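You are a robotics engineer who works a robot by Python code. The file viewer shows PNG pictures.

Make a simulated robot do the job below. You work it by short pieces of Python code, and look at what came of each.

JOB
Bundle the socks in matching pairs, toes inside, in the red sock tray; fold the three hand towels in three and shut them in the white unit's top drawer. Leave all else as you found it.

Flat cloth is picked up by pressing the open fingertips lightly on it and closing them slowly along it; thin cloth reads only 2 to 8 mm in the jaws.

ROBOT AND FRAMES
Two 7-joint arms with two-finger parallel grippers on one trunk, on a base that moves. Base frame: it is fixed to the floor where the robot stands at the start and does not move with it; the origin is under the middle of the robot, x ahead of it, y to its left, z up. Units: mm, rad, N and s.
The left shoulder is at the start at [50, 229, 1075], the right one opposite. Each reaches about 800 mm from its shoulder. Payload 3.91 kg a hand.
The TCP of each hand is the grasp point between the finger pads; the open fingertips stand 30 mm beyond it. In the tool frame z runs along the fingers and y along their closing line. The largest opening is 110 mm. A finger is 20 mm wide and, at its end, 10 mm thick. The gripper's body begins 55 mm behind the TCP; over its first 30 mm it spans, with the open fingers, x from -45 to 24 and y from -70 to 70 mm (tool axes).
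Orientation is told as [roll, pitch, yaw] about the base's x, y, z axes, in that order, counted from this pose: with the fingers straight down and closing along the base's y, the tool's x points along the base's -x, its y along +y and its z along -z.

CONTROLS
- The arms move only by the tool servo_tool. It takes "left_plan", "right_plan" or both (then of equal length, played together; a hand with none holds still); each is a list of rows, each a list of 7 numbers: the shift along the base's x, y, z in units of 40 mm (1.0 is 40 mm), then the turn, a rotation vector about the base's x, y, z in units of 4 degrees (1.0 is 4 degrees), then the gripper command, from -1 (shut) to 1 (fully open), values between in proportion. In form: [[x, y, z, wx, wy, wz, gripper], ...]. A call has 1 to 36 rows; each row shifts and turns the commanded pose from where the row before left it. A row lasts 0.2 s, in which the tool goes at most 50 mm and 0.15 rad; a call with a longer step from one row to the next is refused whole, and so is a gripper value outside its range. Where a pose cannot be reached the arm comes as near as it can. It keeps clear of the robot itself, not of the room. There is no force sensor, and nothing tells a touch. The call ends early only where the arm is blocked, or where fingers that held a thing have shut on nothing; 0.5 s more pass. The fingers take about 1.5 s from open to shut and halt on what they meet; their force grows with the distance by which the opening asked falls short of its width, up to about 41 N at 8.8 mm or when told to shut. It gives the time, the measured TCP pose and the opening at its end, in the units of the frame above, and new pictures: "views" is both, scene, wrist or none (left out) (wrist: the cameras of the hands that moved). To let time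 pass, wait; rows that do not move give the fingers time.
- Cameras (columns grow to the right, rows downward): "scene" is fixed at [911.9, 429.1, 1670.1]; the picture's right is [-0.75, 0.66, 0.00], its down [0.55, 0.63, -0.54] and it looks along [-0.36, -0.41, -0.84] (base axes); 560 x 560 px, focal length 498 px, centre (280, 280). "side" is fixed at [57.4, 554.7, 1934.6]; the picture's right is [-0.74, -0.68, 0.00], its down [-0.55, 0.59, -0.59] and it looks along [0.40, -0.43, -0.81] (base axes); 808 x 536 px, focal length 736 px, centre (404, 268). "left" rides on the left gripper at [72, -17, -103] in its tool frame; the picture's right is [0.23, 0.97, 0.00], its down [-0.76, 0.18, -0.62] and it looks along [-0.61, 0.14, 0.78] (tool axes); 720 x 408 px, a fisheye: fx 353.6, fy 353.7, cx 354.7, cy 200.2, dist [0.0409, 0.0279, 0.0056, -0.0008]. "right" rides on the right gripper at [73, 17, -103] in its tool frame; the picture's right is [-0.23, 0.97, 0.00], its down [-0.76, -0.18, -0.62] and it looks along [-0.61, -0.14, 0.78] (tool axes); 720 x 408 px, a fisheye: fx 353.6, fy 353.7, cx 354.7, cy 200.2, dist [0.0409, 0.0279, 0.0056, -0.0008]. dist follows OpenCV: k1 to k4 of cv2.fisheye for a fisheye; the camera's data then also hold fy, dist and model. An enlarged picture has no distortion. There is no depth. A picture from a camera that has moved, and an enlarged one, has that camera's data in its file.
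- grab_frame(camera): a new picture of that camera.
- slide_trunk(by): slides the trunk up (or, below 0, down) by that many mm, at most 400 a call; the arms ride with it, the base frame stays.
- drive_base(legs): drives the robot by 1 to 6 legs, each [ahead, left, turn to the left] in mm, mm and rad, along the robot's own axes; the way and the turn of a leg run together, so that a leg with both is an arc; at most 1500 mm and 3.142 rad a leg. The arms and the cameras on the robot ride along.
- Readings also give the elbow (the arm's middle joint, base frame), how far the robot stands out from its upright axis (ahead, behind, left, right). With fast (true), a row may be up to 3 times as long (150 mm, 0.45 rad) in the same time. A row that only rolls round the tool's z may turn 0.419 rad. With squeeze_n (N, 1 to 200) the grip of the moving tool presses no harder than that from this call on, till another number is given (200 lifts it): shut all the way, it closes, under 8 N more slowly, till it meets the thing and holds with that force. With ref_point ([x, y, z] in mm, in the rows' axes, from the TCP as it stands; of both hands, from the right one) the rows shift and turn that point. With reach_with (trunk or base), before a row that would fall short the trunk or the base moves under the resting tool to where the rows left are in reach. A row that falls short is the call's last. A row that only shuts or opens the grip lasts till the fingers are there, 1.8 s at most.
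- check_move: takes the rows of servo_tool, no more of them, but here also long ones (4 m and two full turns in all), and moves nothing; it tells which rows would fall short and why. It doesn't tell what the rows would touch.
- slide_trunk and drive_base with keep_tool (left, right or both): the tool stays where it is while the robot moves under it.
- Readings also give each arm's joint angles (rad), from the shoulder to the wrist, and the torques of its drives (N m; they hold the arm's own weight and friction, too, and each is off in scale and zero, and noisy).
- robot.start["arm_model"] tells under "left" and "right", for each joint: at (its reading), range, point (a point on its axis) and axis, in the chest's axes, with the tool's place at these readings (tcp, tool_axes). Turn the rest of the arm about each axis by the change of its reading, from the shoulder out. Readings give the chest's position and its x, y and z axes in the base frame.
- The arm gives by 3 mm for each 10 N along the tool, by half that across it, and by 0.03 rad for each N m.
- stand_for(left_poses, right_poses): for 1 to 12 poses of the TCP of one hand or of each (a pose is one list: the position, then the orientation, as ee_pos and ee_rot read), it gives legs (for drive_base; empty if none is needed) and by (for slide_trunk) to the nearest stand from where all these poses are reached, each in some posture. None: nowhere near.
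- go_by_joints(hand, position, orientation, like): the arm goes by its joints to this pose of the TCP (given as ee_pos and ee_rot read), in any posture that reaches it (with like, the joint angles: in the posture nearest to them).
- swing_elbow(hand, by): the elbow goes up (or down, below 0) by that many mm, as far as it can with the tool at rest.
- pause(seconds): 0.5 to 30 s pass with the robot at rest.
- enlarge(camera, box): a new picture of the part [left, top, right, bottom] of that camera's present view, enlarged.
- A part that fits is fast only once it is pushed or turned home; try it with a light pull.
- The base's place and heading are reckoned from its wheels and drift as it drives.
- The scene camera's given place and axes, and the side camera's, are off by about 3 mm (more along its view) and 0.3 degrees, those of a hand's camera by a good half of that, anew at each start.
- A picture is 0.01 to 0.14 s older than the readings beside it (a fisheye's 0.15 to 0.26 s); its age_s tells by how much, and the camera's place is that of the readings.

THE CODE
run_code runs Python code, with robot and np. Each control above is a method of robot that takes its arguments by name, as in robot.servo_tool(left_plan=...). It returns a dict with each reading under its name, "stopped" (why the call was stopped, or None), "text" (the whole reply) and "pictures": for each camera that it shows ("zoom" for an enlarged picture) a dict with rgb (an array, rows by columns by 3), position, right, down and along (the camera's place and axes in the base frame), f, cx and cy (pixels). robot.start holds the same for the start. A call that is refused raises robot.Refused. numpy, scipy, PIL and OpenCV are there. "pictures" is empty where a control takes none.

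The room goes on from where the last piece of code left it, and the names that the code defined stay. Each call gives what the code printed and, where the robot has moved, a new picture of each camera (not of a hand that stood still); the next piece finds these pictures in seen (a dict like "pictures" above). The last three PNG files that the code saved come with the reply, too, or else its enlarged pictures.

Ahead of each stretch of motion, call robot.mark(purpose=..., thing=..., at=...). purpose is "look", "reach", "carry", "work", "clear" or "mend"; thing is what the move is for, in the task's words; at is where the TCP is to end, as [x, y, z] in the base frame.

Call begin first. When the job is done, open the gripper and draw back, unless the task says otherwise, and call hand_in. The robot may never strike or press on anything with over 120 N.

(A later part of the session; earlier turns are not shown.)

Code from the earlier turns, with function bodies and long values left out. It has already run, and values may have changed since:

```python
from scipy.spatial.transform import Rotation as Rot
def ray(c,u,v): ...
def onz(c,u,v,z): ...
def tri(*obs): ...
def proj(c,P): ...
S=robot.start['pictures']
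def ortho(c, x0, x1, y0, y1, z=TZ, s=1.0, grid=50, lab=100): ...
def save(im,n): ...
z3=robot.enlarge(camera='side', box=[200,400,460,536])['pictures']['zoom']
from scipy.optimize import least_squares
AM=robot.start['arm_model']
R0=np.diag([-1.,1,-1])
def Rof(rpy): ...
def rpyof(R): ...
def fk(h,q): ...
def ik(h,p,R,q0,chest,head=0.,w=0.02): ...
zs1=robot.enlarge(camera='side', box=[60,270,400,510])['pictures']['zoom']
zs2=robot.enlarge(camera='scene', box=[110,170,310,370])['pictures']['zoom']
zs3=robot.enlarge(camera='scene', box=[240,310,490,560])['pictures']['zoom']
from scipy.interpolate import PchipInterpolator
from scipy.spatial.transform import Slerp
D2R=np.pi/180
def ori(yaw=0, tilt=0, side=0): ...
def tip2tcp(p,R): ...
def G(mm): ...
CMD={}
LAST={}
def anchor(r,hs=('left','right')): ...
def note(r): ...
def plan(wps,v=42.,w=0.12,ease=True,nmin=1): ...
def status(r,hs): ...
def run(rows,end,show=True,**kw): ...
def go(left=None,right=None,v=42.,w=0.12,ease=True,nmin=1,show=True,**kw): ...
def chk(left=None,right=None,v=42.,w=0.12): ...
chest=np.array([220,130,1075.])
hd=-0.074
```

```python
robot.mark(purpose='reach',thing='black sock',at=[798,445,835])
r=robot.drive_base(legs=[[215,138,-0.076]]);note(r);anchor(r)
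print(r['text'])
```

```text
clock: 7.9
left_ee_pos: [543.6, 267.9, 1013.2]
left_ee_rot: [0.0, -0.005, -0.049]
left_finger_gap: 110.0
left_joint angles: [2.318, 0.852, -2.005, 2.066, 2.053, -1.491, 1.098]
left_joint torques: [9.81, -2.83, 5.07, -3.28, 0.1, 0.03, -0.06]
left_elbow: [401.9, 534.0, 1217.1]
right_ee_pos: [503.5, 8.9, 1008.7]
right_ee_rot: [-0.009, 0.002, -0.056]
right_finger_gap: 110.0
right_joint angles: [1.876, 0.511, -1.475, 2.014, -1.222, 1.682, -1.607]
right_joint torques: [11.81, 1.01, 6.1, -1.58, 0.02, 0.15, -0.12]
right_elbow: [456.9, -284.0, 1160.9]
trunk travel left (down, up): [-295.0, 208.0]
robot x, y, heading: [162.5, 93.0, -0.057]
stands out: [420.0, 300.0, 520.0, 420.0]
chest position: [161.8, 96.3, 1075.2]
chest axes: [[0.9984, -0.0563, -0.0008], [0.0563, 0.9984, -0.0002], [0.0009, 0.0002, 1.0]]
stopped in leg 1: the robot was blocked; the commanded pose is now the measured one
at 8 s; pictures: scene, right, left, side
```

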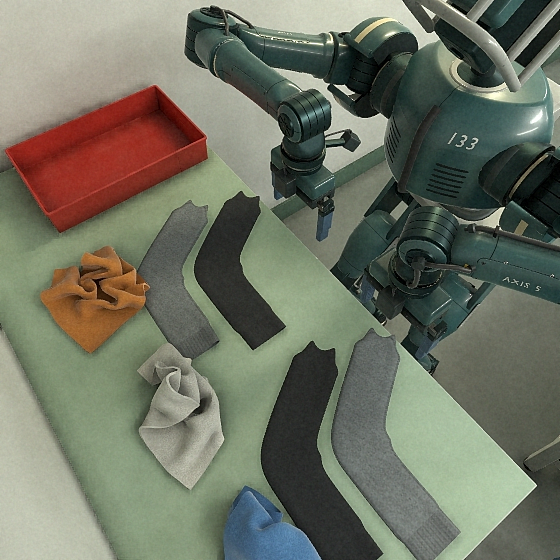

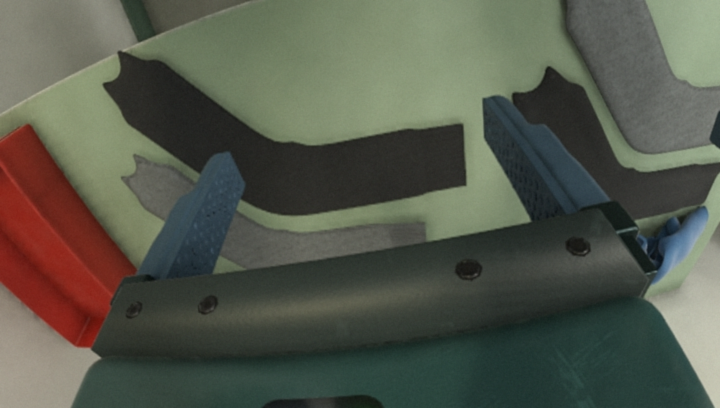

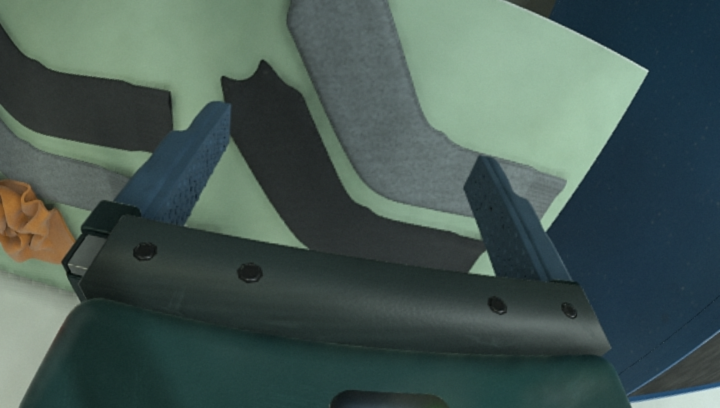

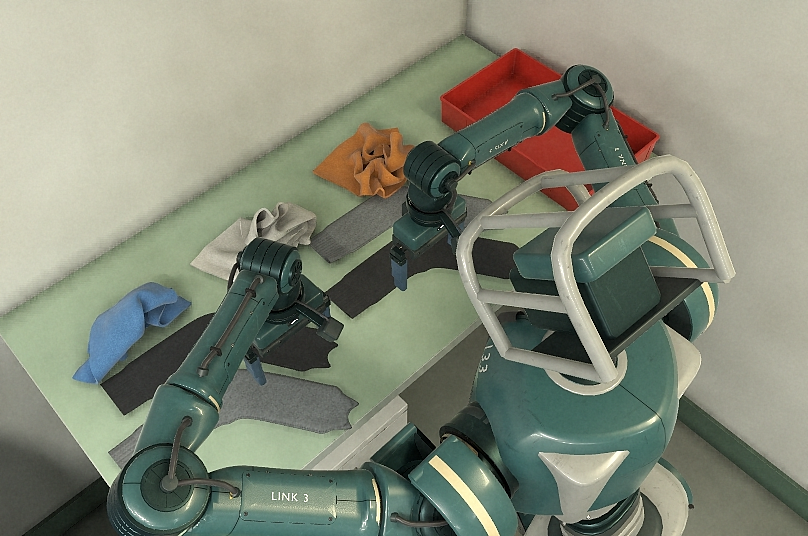

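```python
save(ortho(seen['left'],430,880,120,580,z=805,s=2),'a')
save(ortho(seen['right'],400,850,-330,130,z=805,s=2),'b')
a=robot.enlarge(camera='side', box=[200,400,460,536])['pictures']['zoom']
im=a['rgb'].copy()
save(np.vstack([z3['rgb'],im]),'c')
```

```text
at 8 s; pictures: a.png, b.png, c.png
```

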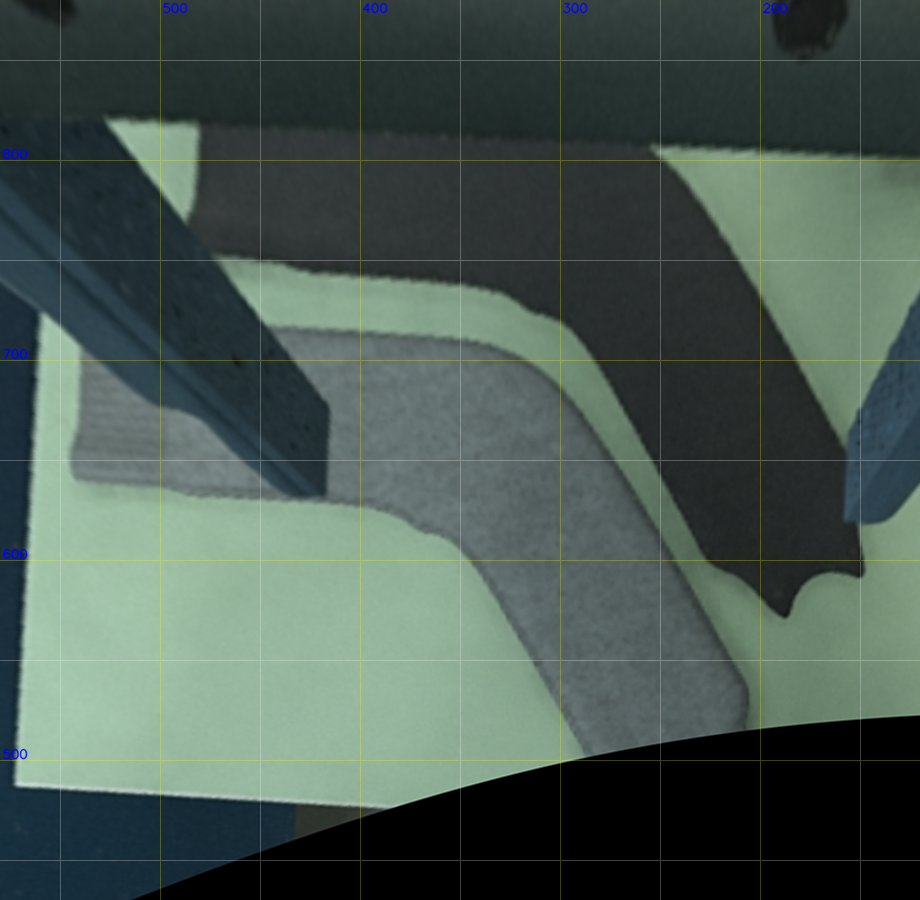

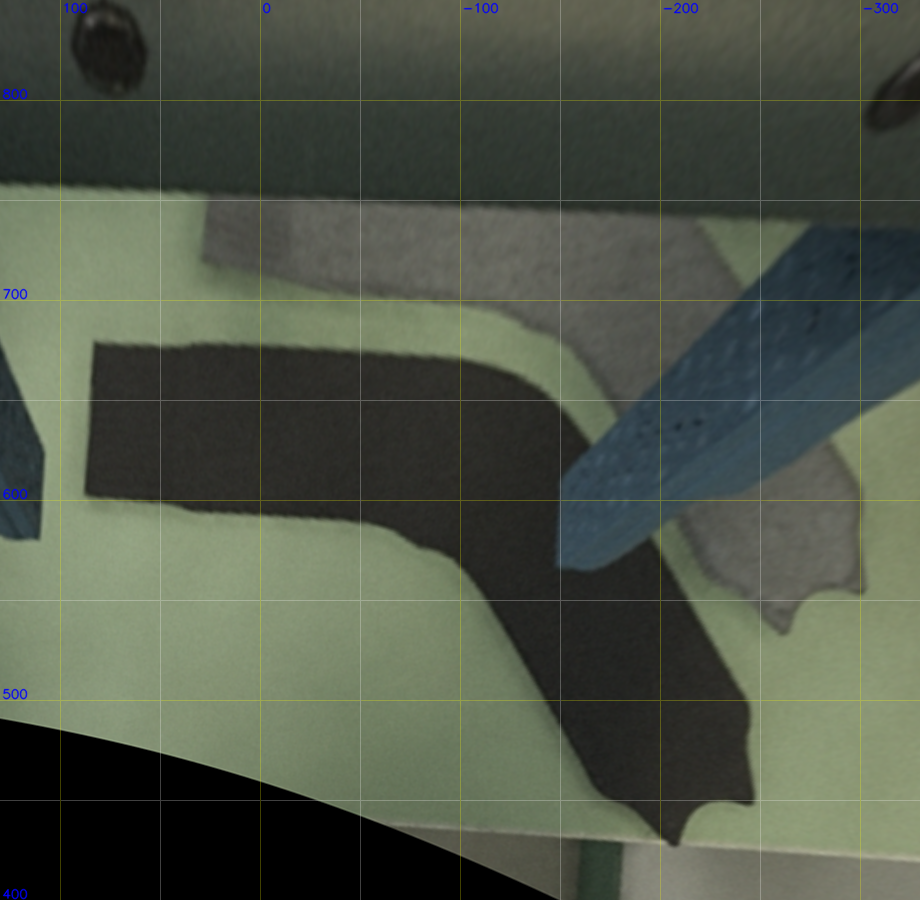

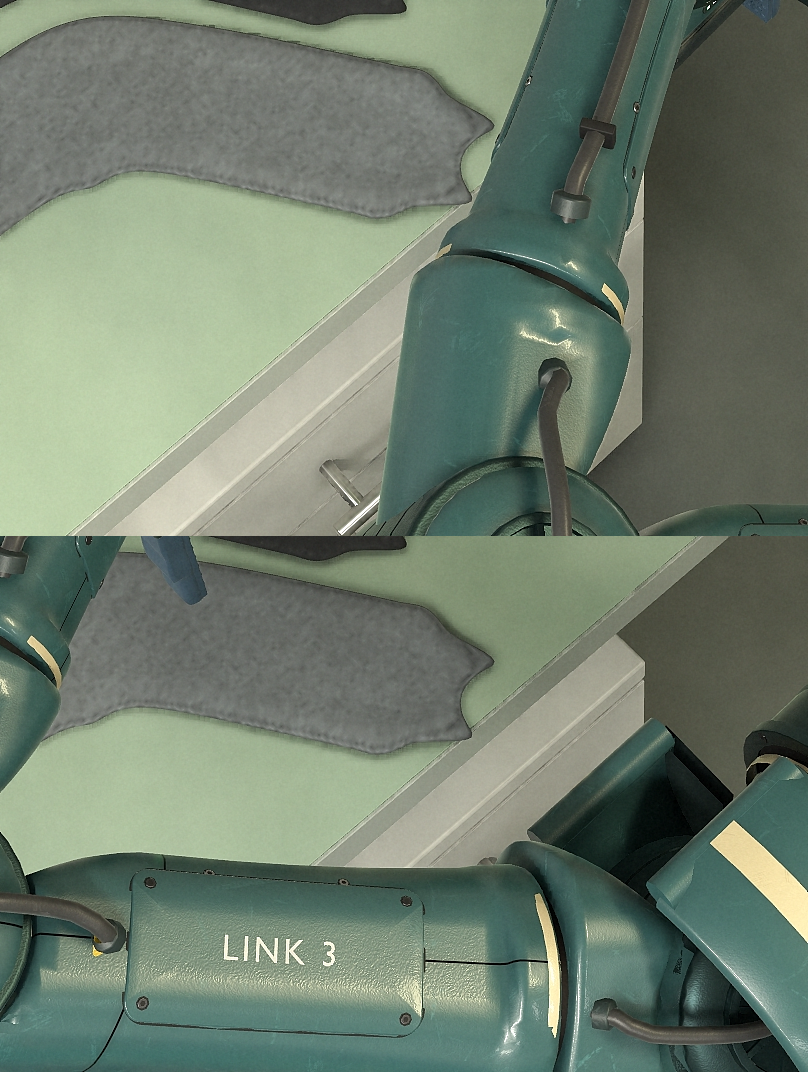

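```python
RL=ori(-4,10);RR=ori(-60)
pl=tip2tcp([798,445,813],RL);pr=tip2tcp([618,182,810],RR)
L=[(pl+[-35,-25,70],RL,G(60)),(pl,RL,G(50))]
Rr=[(pr+[-20,-25,70],RR,G(60)),(pr,RR,G(50))]
c=chk(left=L,right=Rr)
```

```text
12 rows: every row is in reach
at 8 s; pictures: scene, side
```

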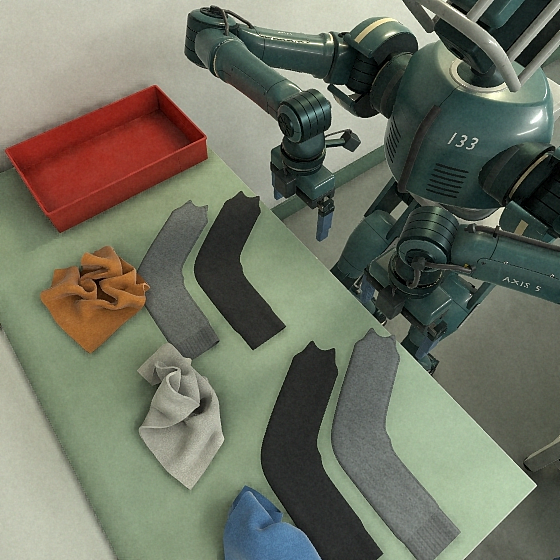

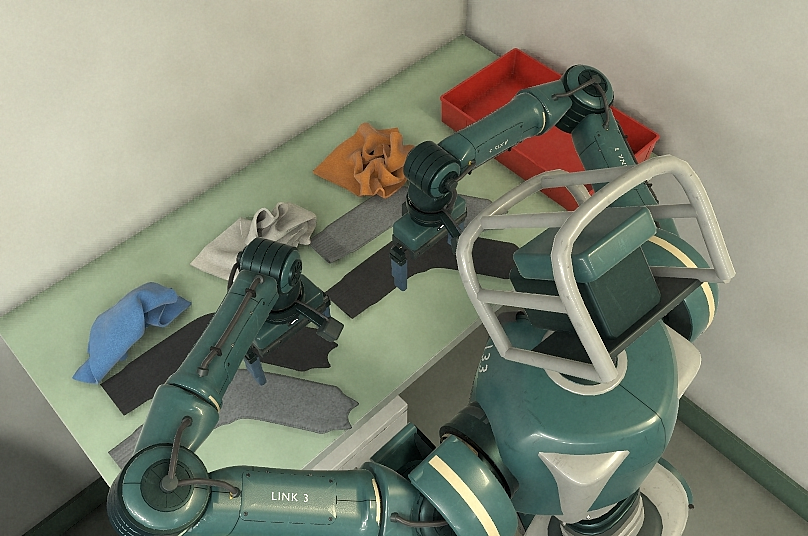

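```python
def jac(h,q):
    p,R,_=fk(h,q);J=np.zeros((6,7))
    for i in range(7):
        d=np.array(q,float);d[i]+=1e-4;p2,R2,_=fk(h,d)
        J[:3,i]=(p2-p)/1e-4/1000;J[3:,i]=Rot.from_matrix(R2@R.T).as_rotvec()/1e-4
    return J
def force(h,r,r0):
    J=jac(h,r[h+'_joint angles'])[:3]
    dt=np.array(r[h+'_joint torques'])-np.array(r0[h+'_joint torques'])
    return -np.linalg.lstsq(J.T,dt,rcond=None)[0]
robot.mark(purpose='reach',thing='black sock',at=[798,445,835])
r0=go(left=L,right=Rr)
```

```text
left pos [792.2 445.2 842.4] err [-0.6 -0.2 -0.1] rot err [-0.1  0.2  0.1] gap 48.8 q [1.72, 0.74, -2.06, 1.02, 1.85, -1.14, 0.21] elb [ 474.  505. 1103.] tq [16.37, -1.14, 4.75, -1.9, -0.1, 0.19, 0.05]
right pos [617.7 181.6 840. ] err [-0.3 -0.4  0. ] rot err [ 0.1 -0.2 -0.1] gap 49.6 q [1.61, -0.13, -1.78, 1.2, -1.46, 1.38, -0.84] elb [ 506.  -93. 1083.] tq [15.32, 2.12, 5.65, -0.16, -0.05, 0.09, -0.09]
t 11.1 chest [161.3, 96.3, 1075.3] stopped None
at 11 s; pictures: scene, right, left, side
```

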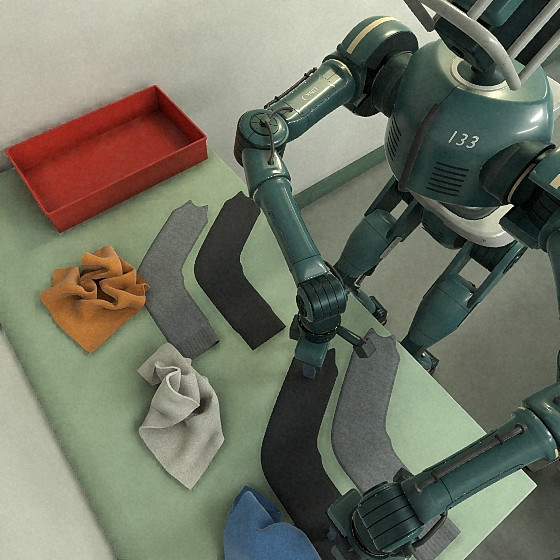

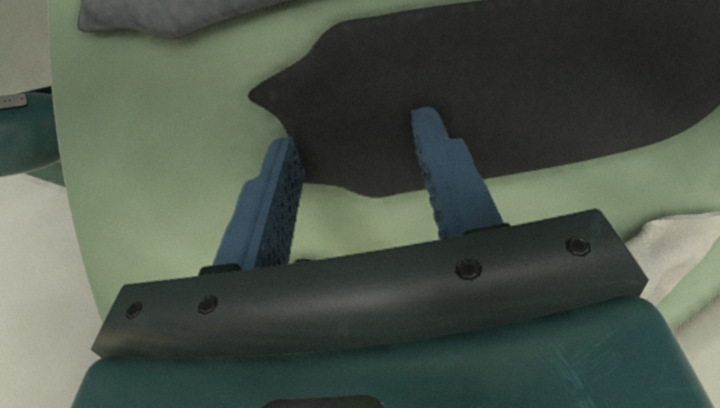

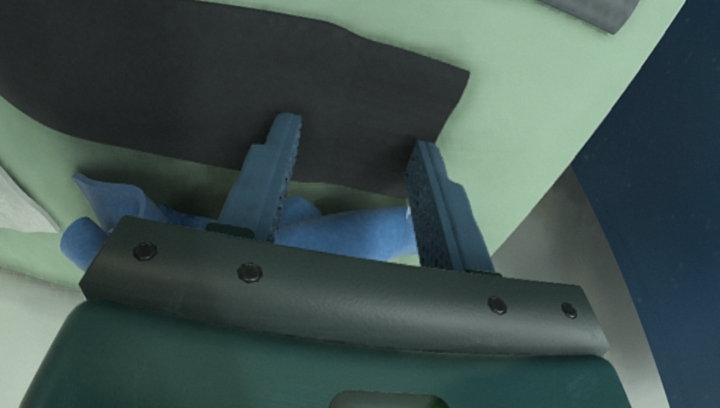

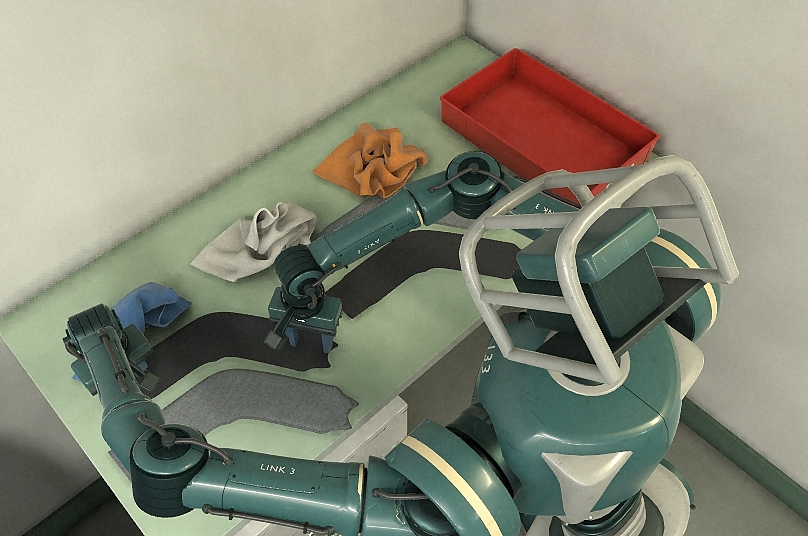

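```python
def press(hs,step=2.5,maxd=20,lag=0.9,r0=None,first=None):
    r0=r0 or dict(LAST);act=list(hs);d=0
    e0={h:r0[h+'_ee_pos'][2]-CMD[h][0][2] for h in hs}
    while act and d<maxd:
        s=first if (first and d==0) else step
        r=go(**{h:[(CMD[h][0]+[0,0,-s],)] for h in act},ease=False,show=False);d+=s
        for h in list(act):
            e=r[h+'_ee_pos'][2]-CMD[h][0][2]-e0[h]
            print(h,'cmd z',round(CMD[h][0][2],1),'tipz',round((np.array(r[h+'_ee_pos'])+30*CMD[h][1][:,2])[2],1),'lag',round(e,1),'F',force(h,r,r0))
            if e>lag: act.remove(h)
    return r
r=go(left=[(CMD['left'][0]+[-3,-3,-5],)],right=[(CMD['right'][0]+[7,4,-4],)],ease=False)
print(force('left',r,r0),force('right',r,r0))
r=press(['left','right'],maxd=12,r0=r0)
```

```text
left pos [788.7 442.3 837.7] err [-1.1 -0.1  0.2] rot err [-0.1  0.2  0.1] gap 48.8 q [1.72, 0.75, -2.07, 1.04, 1.84, -1.12, 0.23] elb [ 472.  507. 1102.] tq [15.47, -0.61, 4.67, -2.02, -0.03, 0.23, -0.02]
right pos [624.6 185.1 836.8] err [-0.4 -0.9  0.8] rot err [ 0.1 -0.2 -0.1] gap 49.6 q [1.6, -0.15, -1.78, 1.14, -1.46, 1.38, -0.87] elb [ 505.  -86. 1079.] tq [14.61, 1.81, 5.88, -0.08, -0.11, -0.02, -0.08]
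t 11.6 chest [161.3, 96.3, 1075.3] stopped None
[-0.2 -0.6  1.4] [-0.1 -1.1  1.3]
left cmd z 835.0 tipz 806.2 lag -4.2 F [-2.6 -0.5  2.6]
right cmd z 833.5 tipz 804.0 lag -3.5 F [-0.5 -1.7  2. ]
left cmd z 832.5 tipz 805.2 lag -2.7 F [-2.6 -0.   5.6]
right cmd z 831.0 tipz 801.7 lag -3.3 F [-1.1 -1.2  2.6]
left cmd z 830.0 tipz 805.0 lag -0.4 F [-3.2  0.1  8.6]
right cmd z 828.5 tipz 800.0 lag -2.5 F [-0.9 -2.2  3.1]
left cmd z 827.5 tipz 804.9 lag 2.0 F [-5.   0.4 12.2]
right cmd z 826.0 tipz 799.0 lag -1.0 F [-1.1 -2.8  7.2]
right cmd z 823.5 tipz 798.7 lag 1.2 F [-1.  -4.2 11.4]
at 14 s; pictures: scene, right, left, side
```

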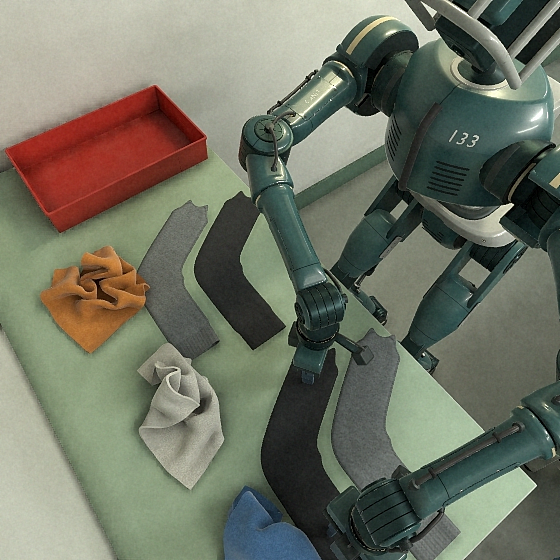

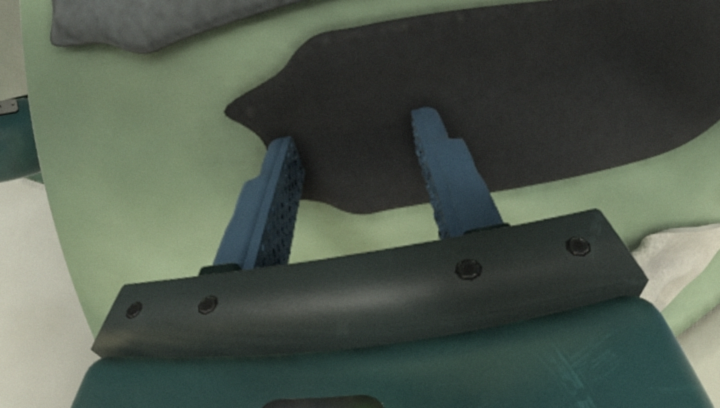

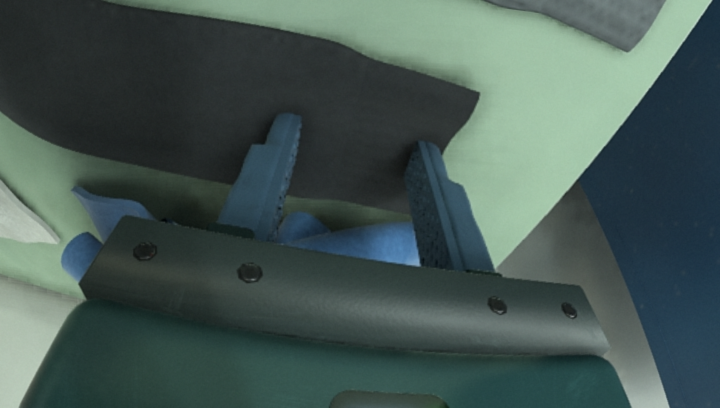

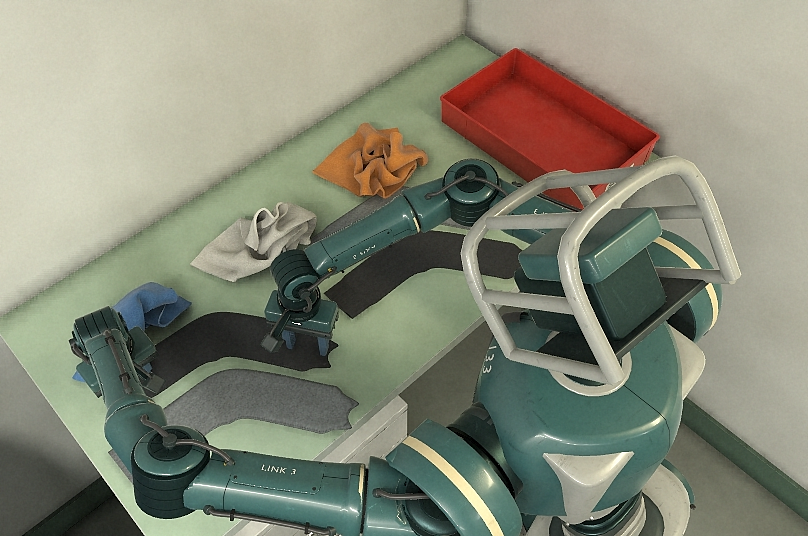

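```python
def shut(hs,to=0,step=9,dz=0,show=True,**kw):
    g0={h:(CMD[h][2]+1)*55 for h in hs};n=max(1,int(np.ceil(max(abs(g0[h]-to) for h in hs)/step)))
    dzs=dz if isinstance(dz,dict) else {h:dz for h in hs}
    rows={h:[[0,0,dzs[h]/n/40,0,0,0,G(g0[h]+(to-g0[h])*(i+1)/n)] for i in range(n)]+[[0,0,0,0,0,0,G(to)]] for h in hs}
    return run(rows,{h:[CMD[h][0]+[0,0,dzs[h]],CMD[h][1],G(to)] for h in hs},show,**kw)
robot.mark(purpose='reach',thing='black sock',at=[790,442,835])
r=shut(['left','right'],dz={'left':4,'right':3})
```

```text
left pos [788.6 440.9 834.5] err [-1.2 -1.5  3. ] rot err [-0.1 -0.4  0.1] gap 3.6 q [1.71, 0.75, -2.06, 1.05, 1.82, -1.11, 0.24] elb [ 472.  508. 1100.] tq [12.76, 0.02, 3.3, -2.59, -0.4, 0.09, -0.04]
right pos [624.4 186.2 829. ] err [-0.6  0.2  2.5] rot err [ 0.1 -0.1  0.1] gap 3.2 q [1.58, -0.16, -1.79, 1.13, -1.47, 1.37, -0.87] elb [ 505.  -84. 1075.] tq [12.65, 2.05, 4.42, -0.19, -0.14, 0.52, -0.09]
t 17.0 chest [160.5, 96.0, 1075.4] stopped None
at 17 s; pictures: scene, right, left, side
```

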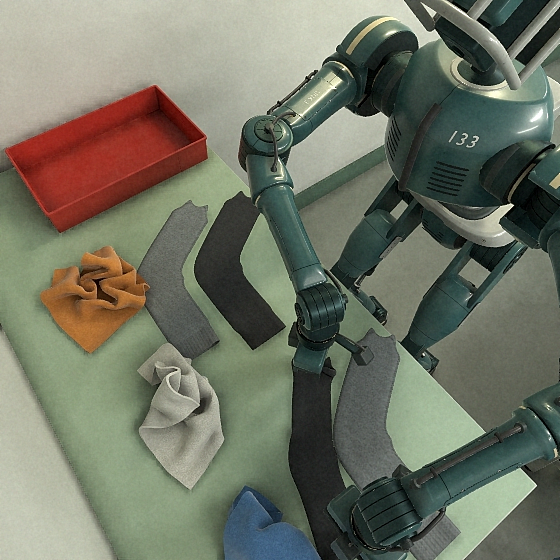

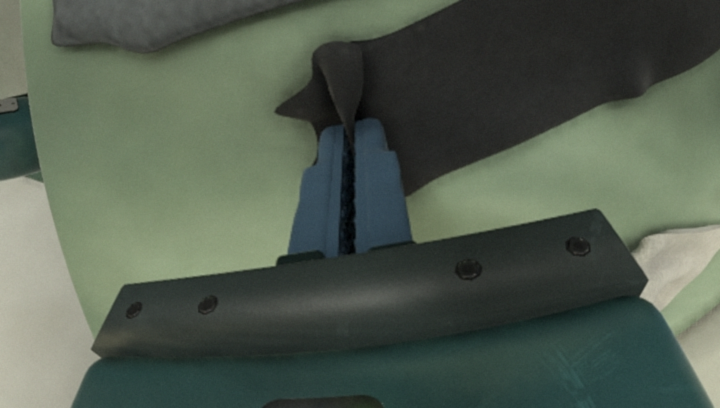

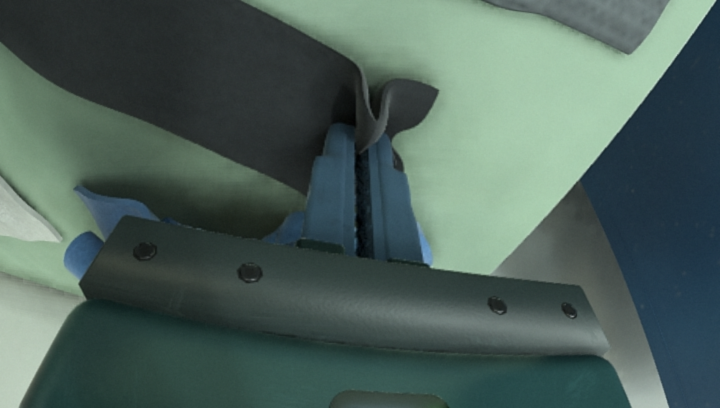

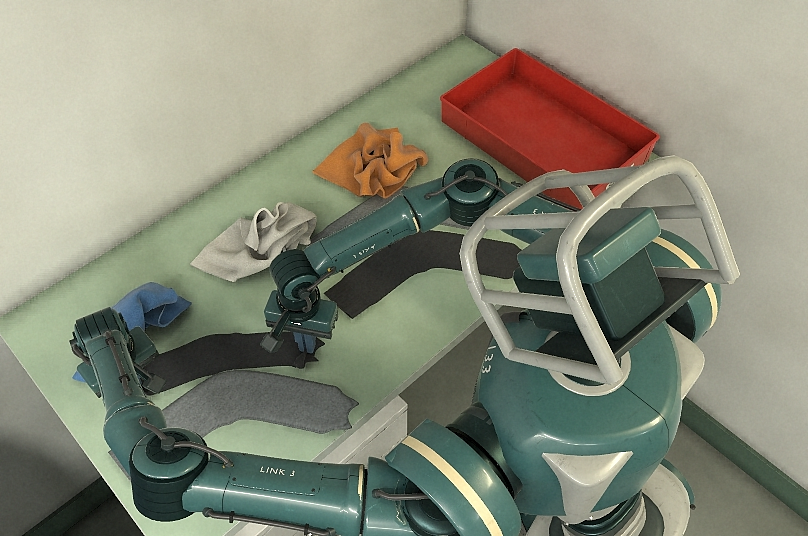

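```python
robot.mark(purpose='carry',thing='black sock',at=[647,30,838])
RL2=ori(-4,0)
a=CMD['left'][0];b=CMD['right'][0]
L=[(a+[-12,-22,75],),(np.array([715,250,950.]),ori(-4,5)),(np.array([665,42,925.]),RL2)]
Rr=[(b+[-6,-10,75],),(np.array([555,0,945.]),),(np.array([518,-198,920.]),)]
c=chk(left=L,right=Rr)
if 'every row' in c['text']: r=go(left=L,right=Rr,v=36)
```

```text
14 rows: every row is in reach
left pos [663.3  41.2 925.2] err [-1.7 -0.8  0.2] rot err [ 0.1 -0.2 -0. ] gap 3.6 q [1.9, 0.04, -1.95, 1.22, 2.01, -1.36, 1.06] elb [ 519.  299. 1169.] tq [16.05, 2.5, 5.04, -2.72, -0.03, 0.09, 0.02]
right pos [ 517.9 -198.5  920. ] err [-0.1 -0.5  0. ] rot err [-0.2  0.1  0. ] gap 3.2 q [1.82, 1.18, -1.74, 2.14, -1.45, 1.58, -1.19] elb [ 316. -421. 1106.] tq [9.38, -0.56, 6.14, -0.35, -0.01, 0.24, -0.04]
t 20.5 chest [161.2, 96.3, 1075.4] stopped None
at 21 s; pictures: scene, right, left, side
```

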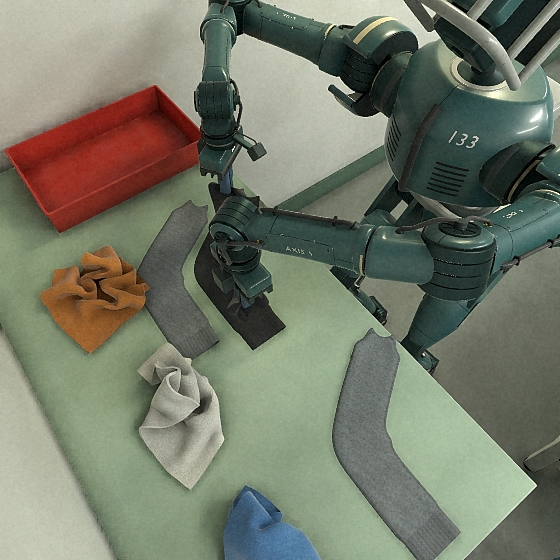

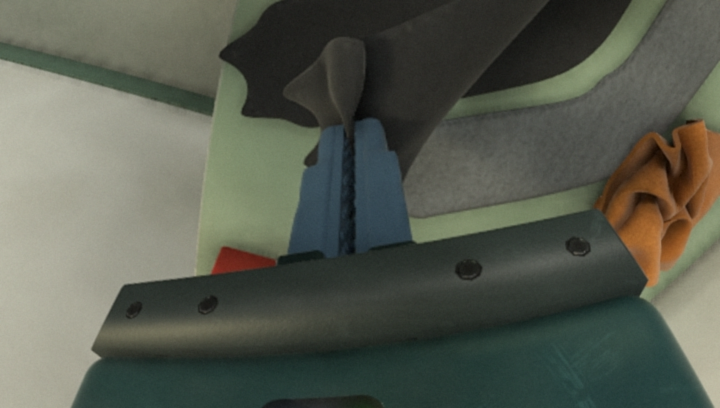

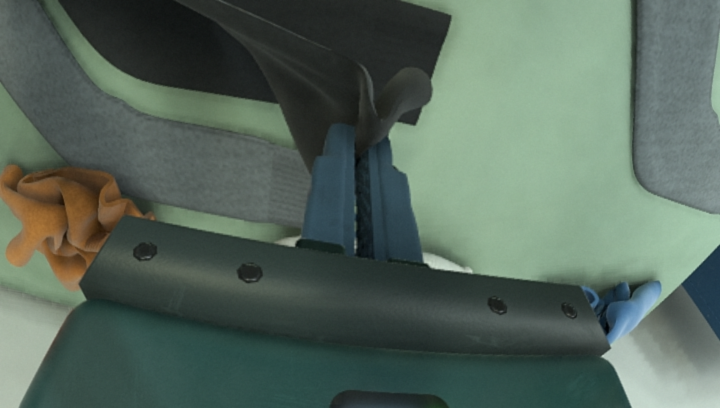

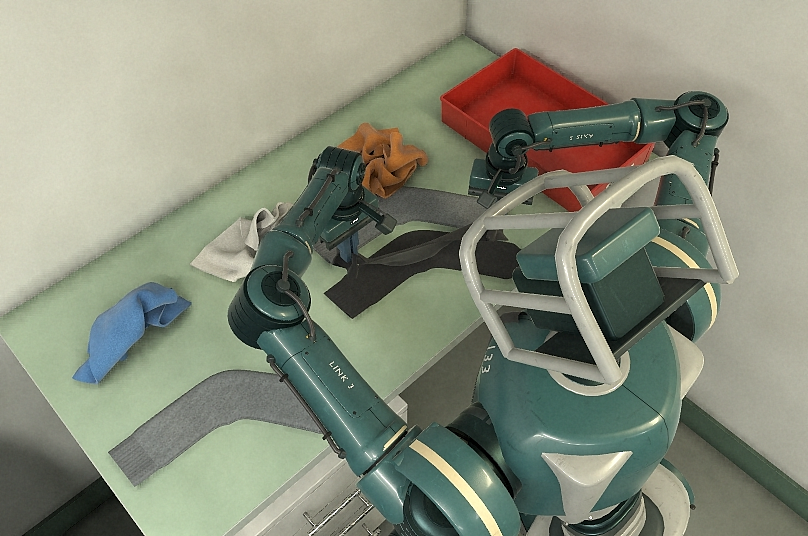

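```python
a=robot.enlarge(camera='side', box=[300,180,520,330])['pictures']['zoom']
b=robot.enlarge(camera='left', box=[20,0,460,220])['pictures']['zoom']
c=robot.enlarge(camera='right', box=[200,0,680,240])['pictures']['zoom']
```

```text
at 21 s; pictures: 037_zoom.png, 038_zoom.png, 039_zoom.png
```

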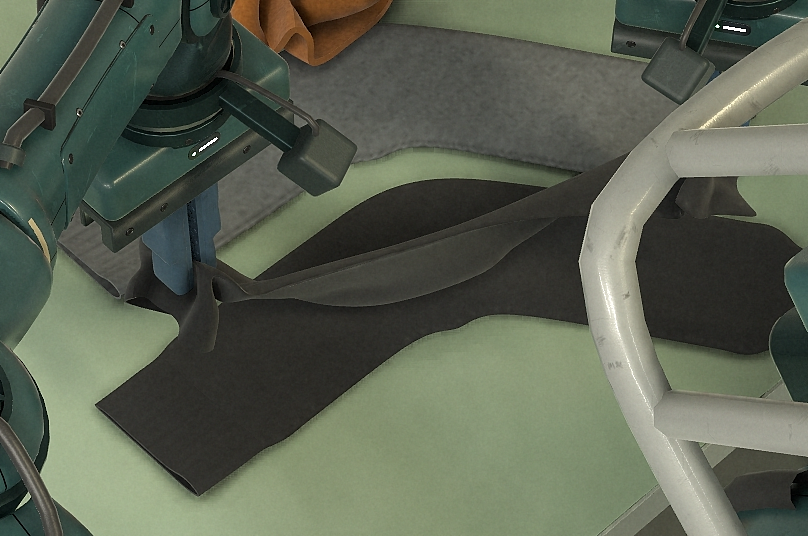

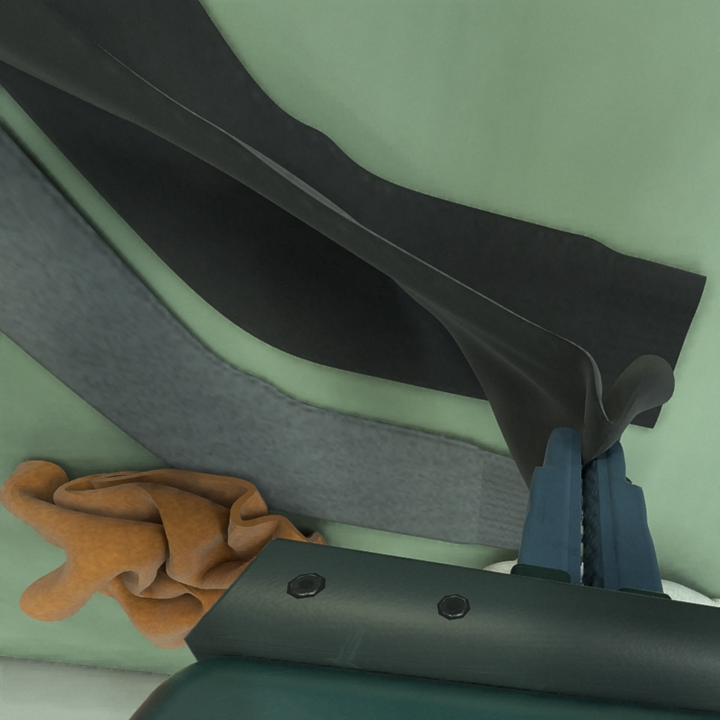

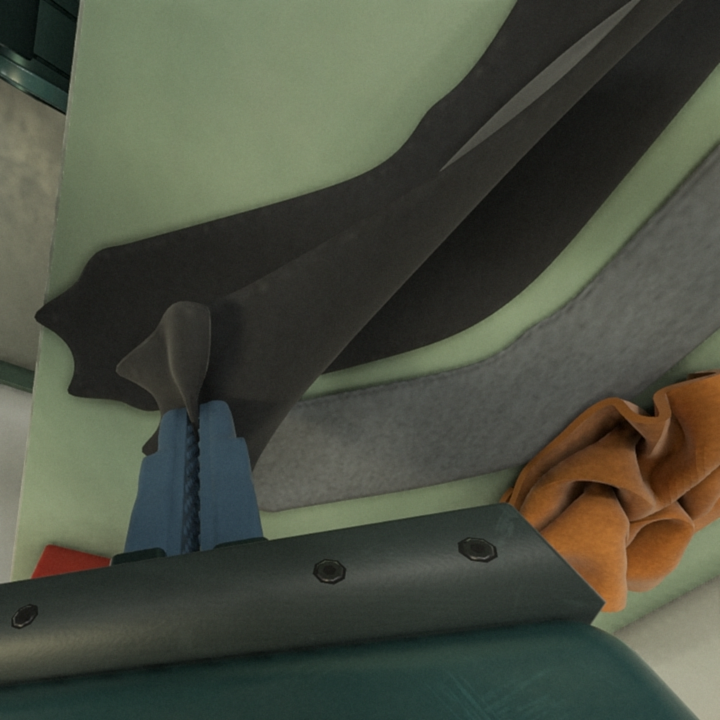

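```python
nrm=np.array([0.855,-0.519,0]);o_=np.array([663,41,0.])
for nm,cam,uv in [('side heel',a,(430,297)),('side top',a,(400,243)),('left sliver',b,(290,172)),('left far',b,(270,205)),('right sliver',c,(540,82)),('right far',c,(560,125))]:
    print(nm,[(z,round((onz(cam,*uv,z)-o_)@nrm)) for z in (805,820,840,860,880,900)], onz(cam,*uv,830))
print((np.array([665,-128,0])-o_)@nrm)
```

```text
side heel [(805, 13), (820, 3), (840, -11), (860, -26), (880, -40), (900, -54)] [594.  -64.2 830. ]
side top [(805, 53), (820, 42), (840, 27), (860, 12), (880, -3), (900, -18)] [629.6 -79.9 830. ]
left sliver [(805, 18), (820, 13), (840, 6), (860, 0), (880, -7), (900, -14)] [602.8 -76.8 830. ]
left far [(805, 35), (820, 29), (840, 21), (860, 13), (880, 4), (900, -4)] [614.3 -87.1 830. ]
right sliver [(805, 11), (820, 6), (840, 0), (860, -6), (880, -12), (900, -18)] [600.9 -67.  830. ]
right far [(805, 30), (820, 24), (840, 16), (860, 8), (880, 0), (900, -7)] [616.7 -73.6 830. ]
89.421
at 21 s; pictures: none, as the robot has not moved
```

```python
tl=np.array([647,30,837.5]);tr_=np.array([505,-195,832.5])
def arcpt(t,off,h): return t+nrm*off+[0,0,h]
prof=[(55,112),(92,104),(62,90),(28,66),(7,34),(0,0)]
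tl_t=[8,16,10,4,0,0]
L=[(tip2tcp(arcpt(tl,o,h)-[0,0,30],ori(-4,t)),ori(-4,t)) for (o,h),t in zip(prof,tl_t)]
Rr=[(arcpt(tr_,o,h),) for o,h in prof]
c=chk(left=L,right=Rr,v=24)
robot.mark(purpose='carry',thing='black sock',at=tl.tolist())
if 'every row' in c['text']: r=go(left=L,right=Rr,v=24)
```

```text
12 rows: every row is in reach
left pos [645.8  29.5 838.1] err [-1.2 -0.5  0.6] rot err [ 0.1 -0.  -0.1] gap 3.6 q [1.78, -0.01, -2.05, 1.26, 1.94, -1.2, 1.13] elb [ 527.  286. 1131.] tq [15.11, 0.9, 4.39, -1.96, 0.21, -0.05, -0.01]
right pos [ 503.8 -195.3  832.9] err [-1.2 -0.3  0.4] rot err [ 0.1 -0.4  0. ] gap 3.2 q [1.65, 1.19, -1.85, 2.19, -1.68, 1.38, -1.15] elb [ 315. -423. 1080.] tq [8.67, 1.22, 5.49, 0.89, 0.13, 0.17, -0.07]
t 23.8 chest [161.0, 96.3, 1075.4] stopped None
at 24 s; pictures: scene, right, left, side
```

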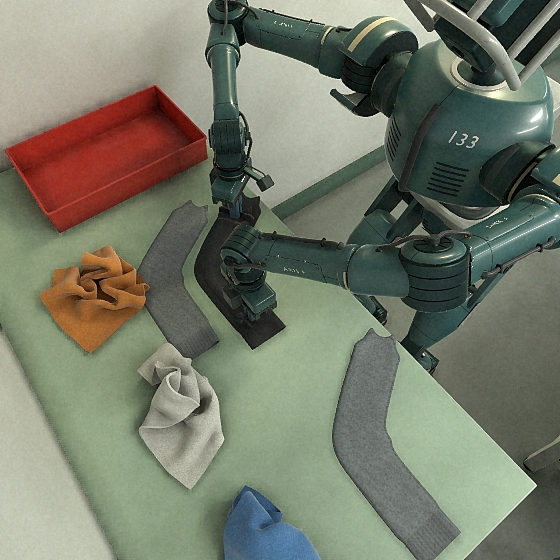

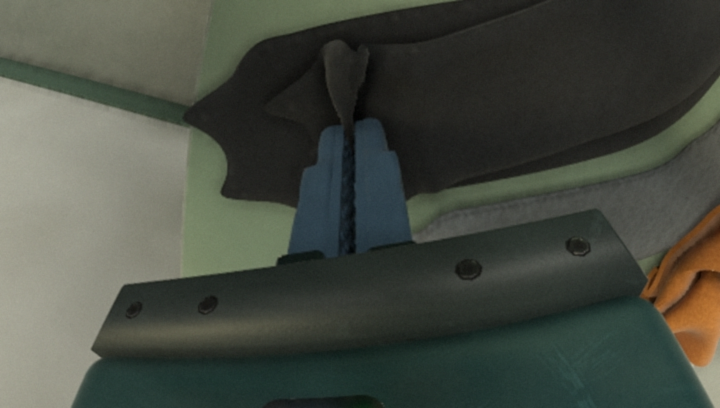

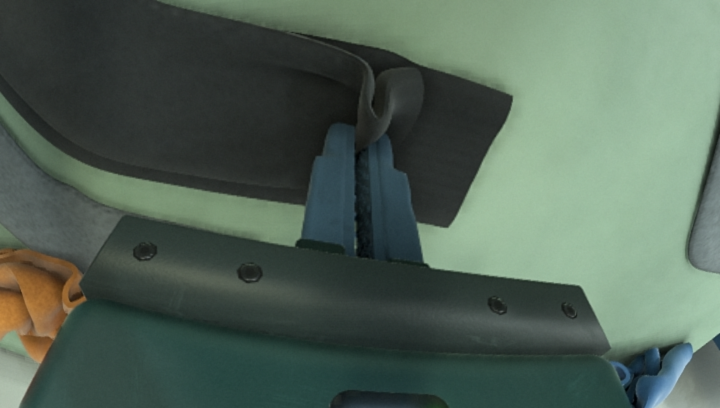

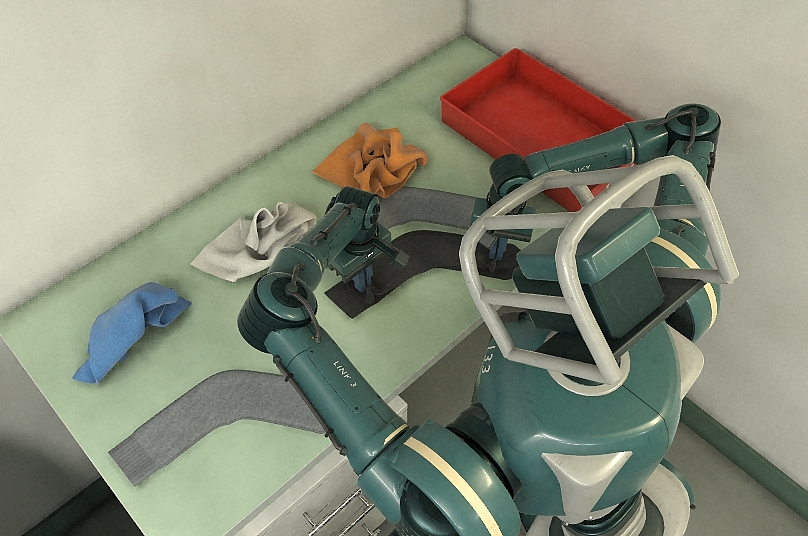

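```python
robot.mark(purpose='clear',thing='black sock',at=[649,53,835])
legd=np.array([0.07,0.998,0]);footd=np.array([0.875,0.483,0])
a=CMD['left'][0];b=CMD['right'][0]
r=go(left=[(a+[0,0,-3.5],None,G(8)),(a+legd*22+[0,0,-3.5],None,G(50))],right=[(b+[0,0,-3.5],None,G(8)),(b-footd*22+[0,0,-3.5],None,G(50))],v=5,ease=False)
```

```text
left pos [647.1  50.4 835.8] err [-1.4 -1.6  1.8] rot err [-0.4 -0.3 -0.1] gap 49.8 q [1.79, 0.06, -2.06, 1.33, 1.92, -1.17, 1.13] elb [ 529.  306. 1133.] tq [14.18, 1.64, 3.66, -2.42, -0.11, -0.32, 0.0]
right pos [ 485.7 -205.1  831.8] err [-0.1  0.5  2.8] rot err [ 0.2 -0.3  0. ] gap 50.2 q [1.65, 1.26, -1.86, 2.25, -1.69, 1.38, -1.16] elb [ 294. -431. 1078.] tq [5.85, 1.37, 3.95, 1.03, 0.08, 0.38, -0.19]
t 25.3 chest [160.8, 96.4, 1075.3] stopped None
at 25 s; pictures: scene, right, left, side
```

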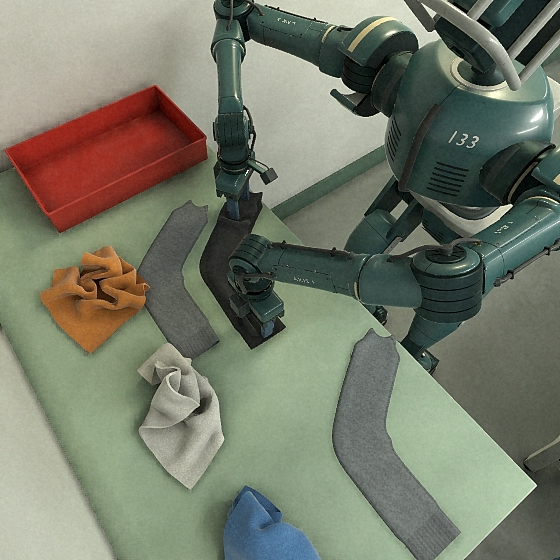

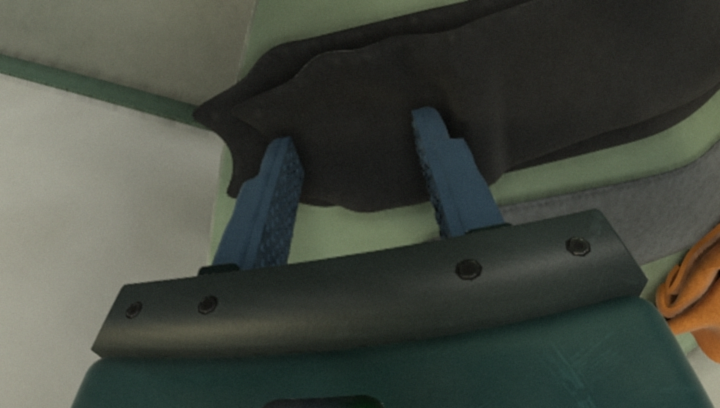

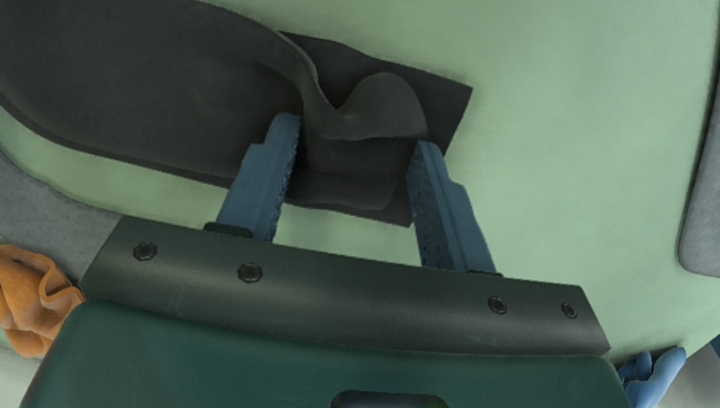

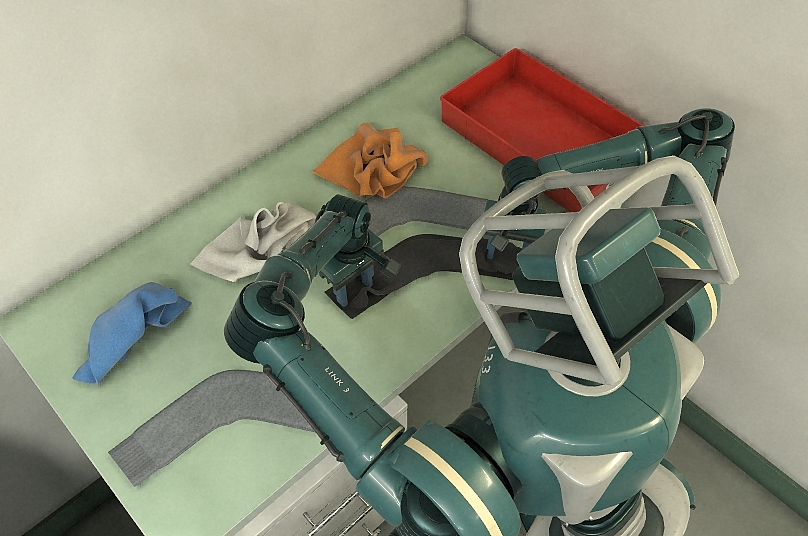

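```python
b=robot.enlarge(camera='left', box=[230,10,490,250])['pictures']['zoom']
a=robot.enlarge(camera='side', box=[305,240,425,325])['pictures']['zoom']
c=robot.enlarge(camera='scene', box=[200,260,300,360])['pictures']['zoom']
def bright(im,gm=0.55): return (255*(im/255.)**gm).astype(np.uint8)
save(bright(b['rgb']),'a');save(bright(a['rgb']),'b');save(bright(c['rgb']),'c')
```

```text
at 27 s; pictures: a.png, b.png, c.png
```

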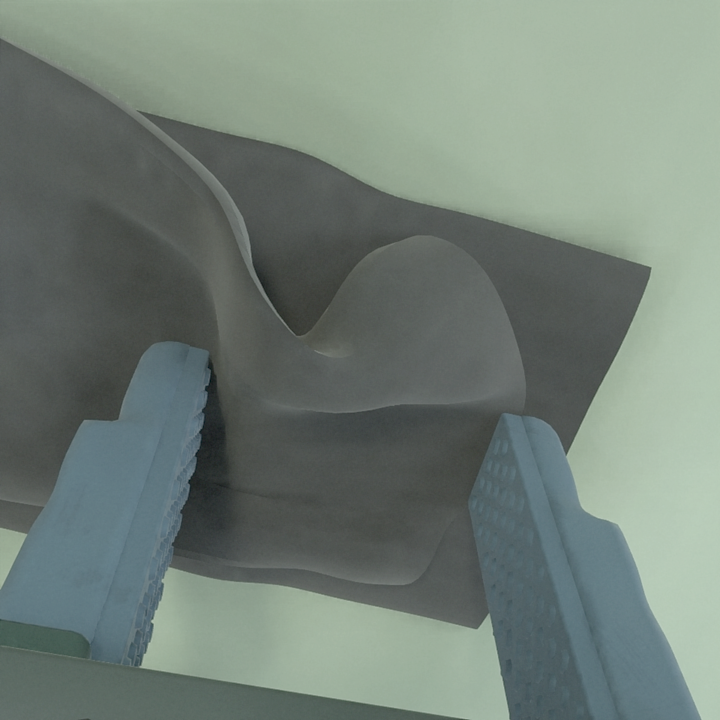

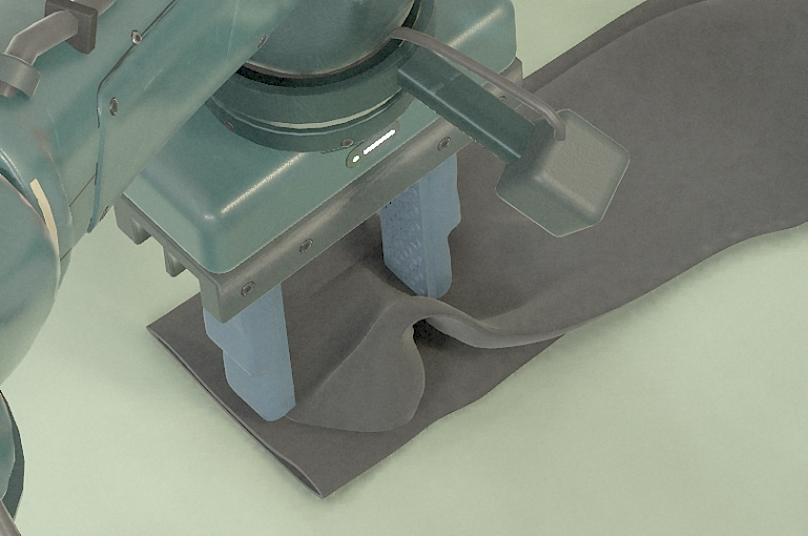

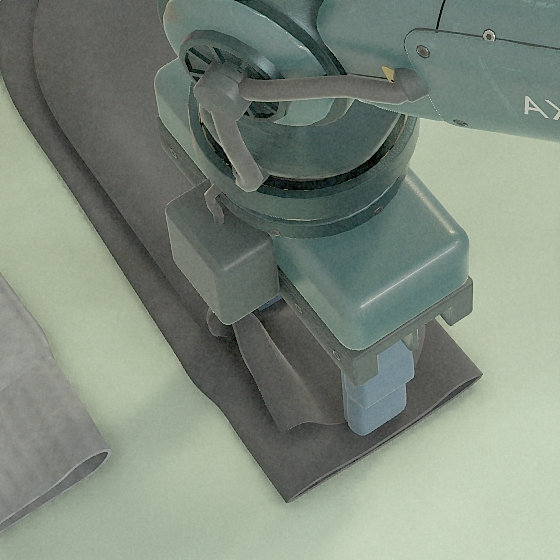

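```python
robot.mark(purpose='reach',thing='grey sock',at=[753,-2,835])
RL=ori(-4,20);RR=ori(-60)
pl=tip2tcp([762,-2,803.5],RL);pr=tip2tcp([585,-264,796.5],RR)
a=CMD['left'][0];b=CMD['right'][0]
L=[(a+[8,-2,38],),((a+pl)/2+[0,0,58],ori(-4,12),G(42)),(pl+[-4,2,24],RL),(pl,RL)]
Rr=[(b+[6,-3,38],),((b+pr)/2+[0,0,58],None,G(42)),(pr+[-3,2,24],RR),(pr,RR)]
c=chk(left=L,right=Rr,v=[30,36,30,14])
if 'every row' in c['text']: r=go(left=L,right=Rr,v=[30,36,30,14])
```

```text
9 rows: every row is in reach
left pos [751.3  -1.6 835.3] err [-0.5 -0.3  3.6] rot err [-0.  -0.3 -0. ] gap 41.8 q [1.7, -0.17, -2.1, 0.91, 1.7, -1.04, 1.09] elb [ 521.  237. 1105.] tq [14.0, 1.59, 2.99, -2.35, -0.09, 0.13, 0.04]
right pos [ 584.  -264.9  828.9] err [-1.  -0.9  2.4] rot err [ 0.1 -0.1  0. ] gap 42.2 q [1.64, 1.13, -1.84, 1.8, -1.59, 1.36, -1.49] elb [ 332. -416. 1081.] tq [8.79, 0.22, 5.0, 0.34, 0.05, 0.05, -0.14]
t 29.3 chest [160.4, 96.5, 1075.3] stopped None
at 29 s; pictures: scene, right, left, side
```

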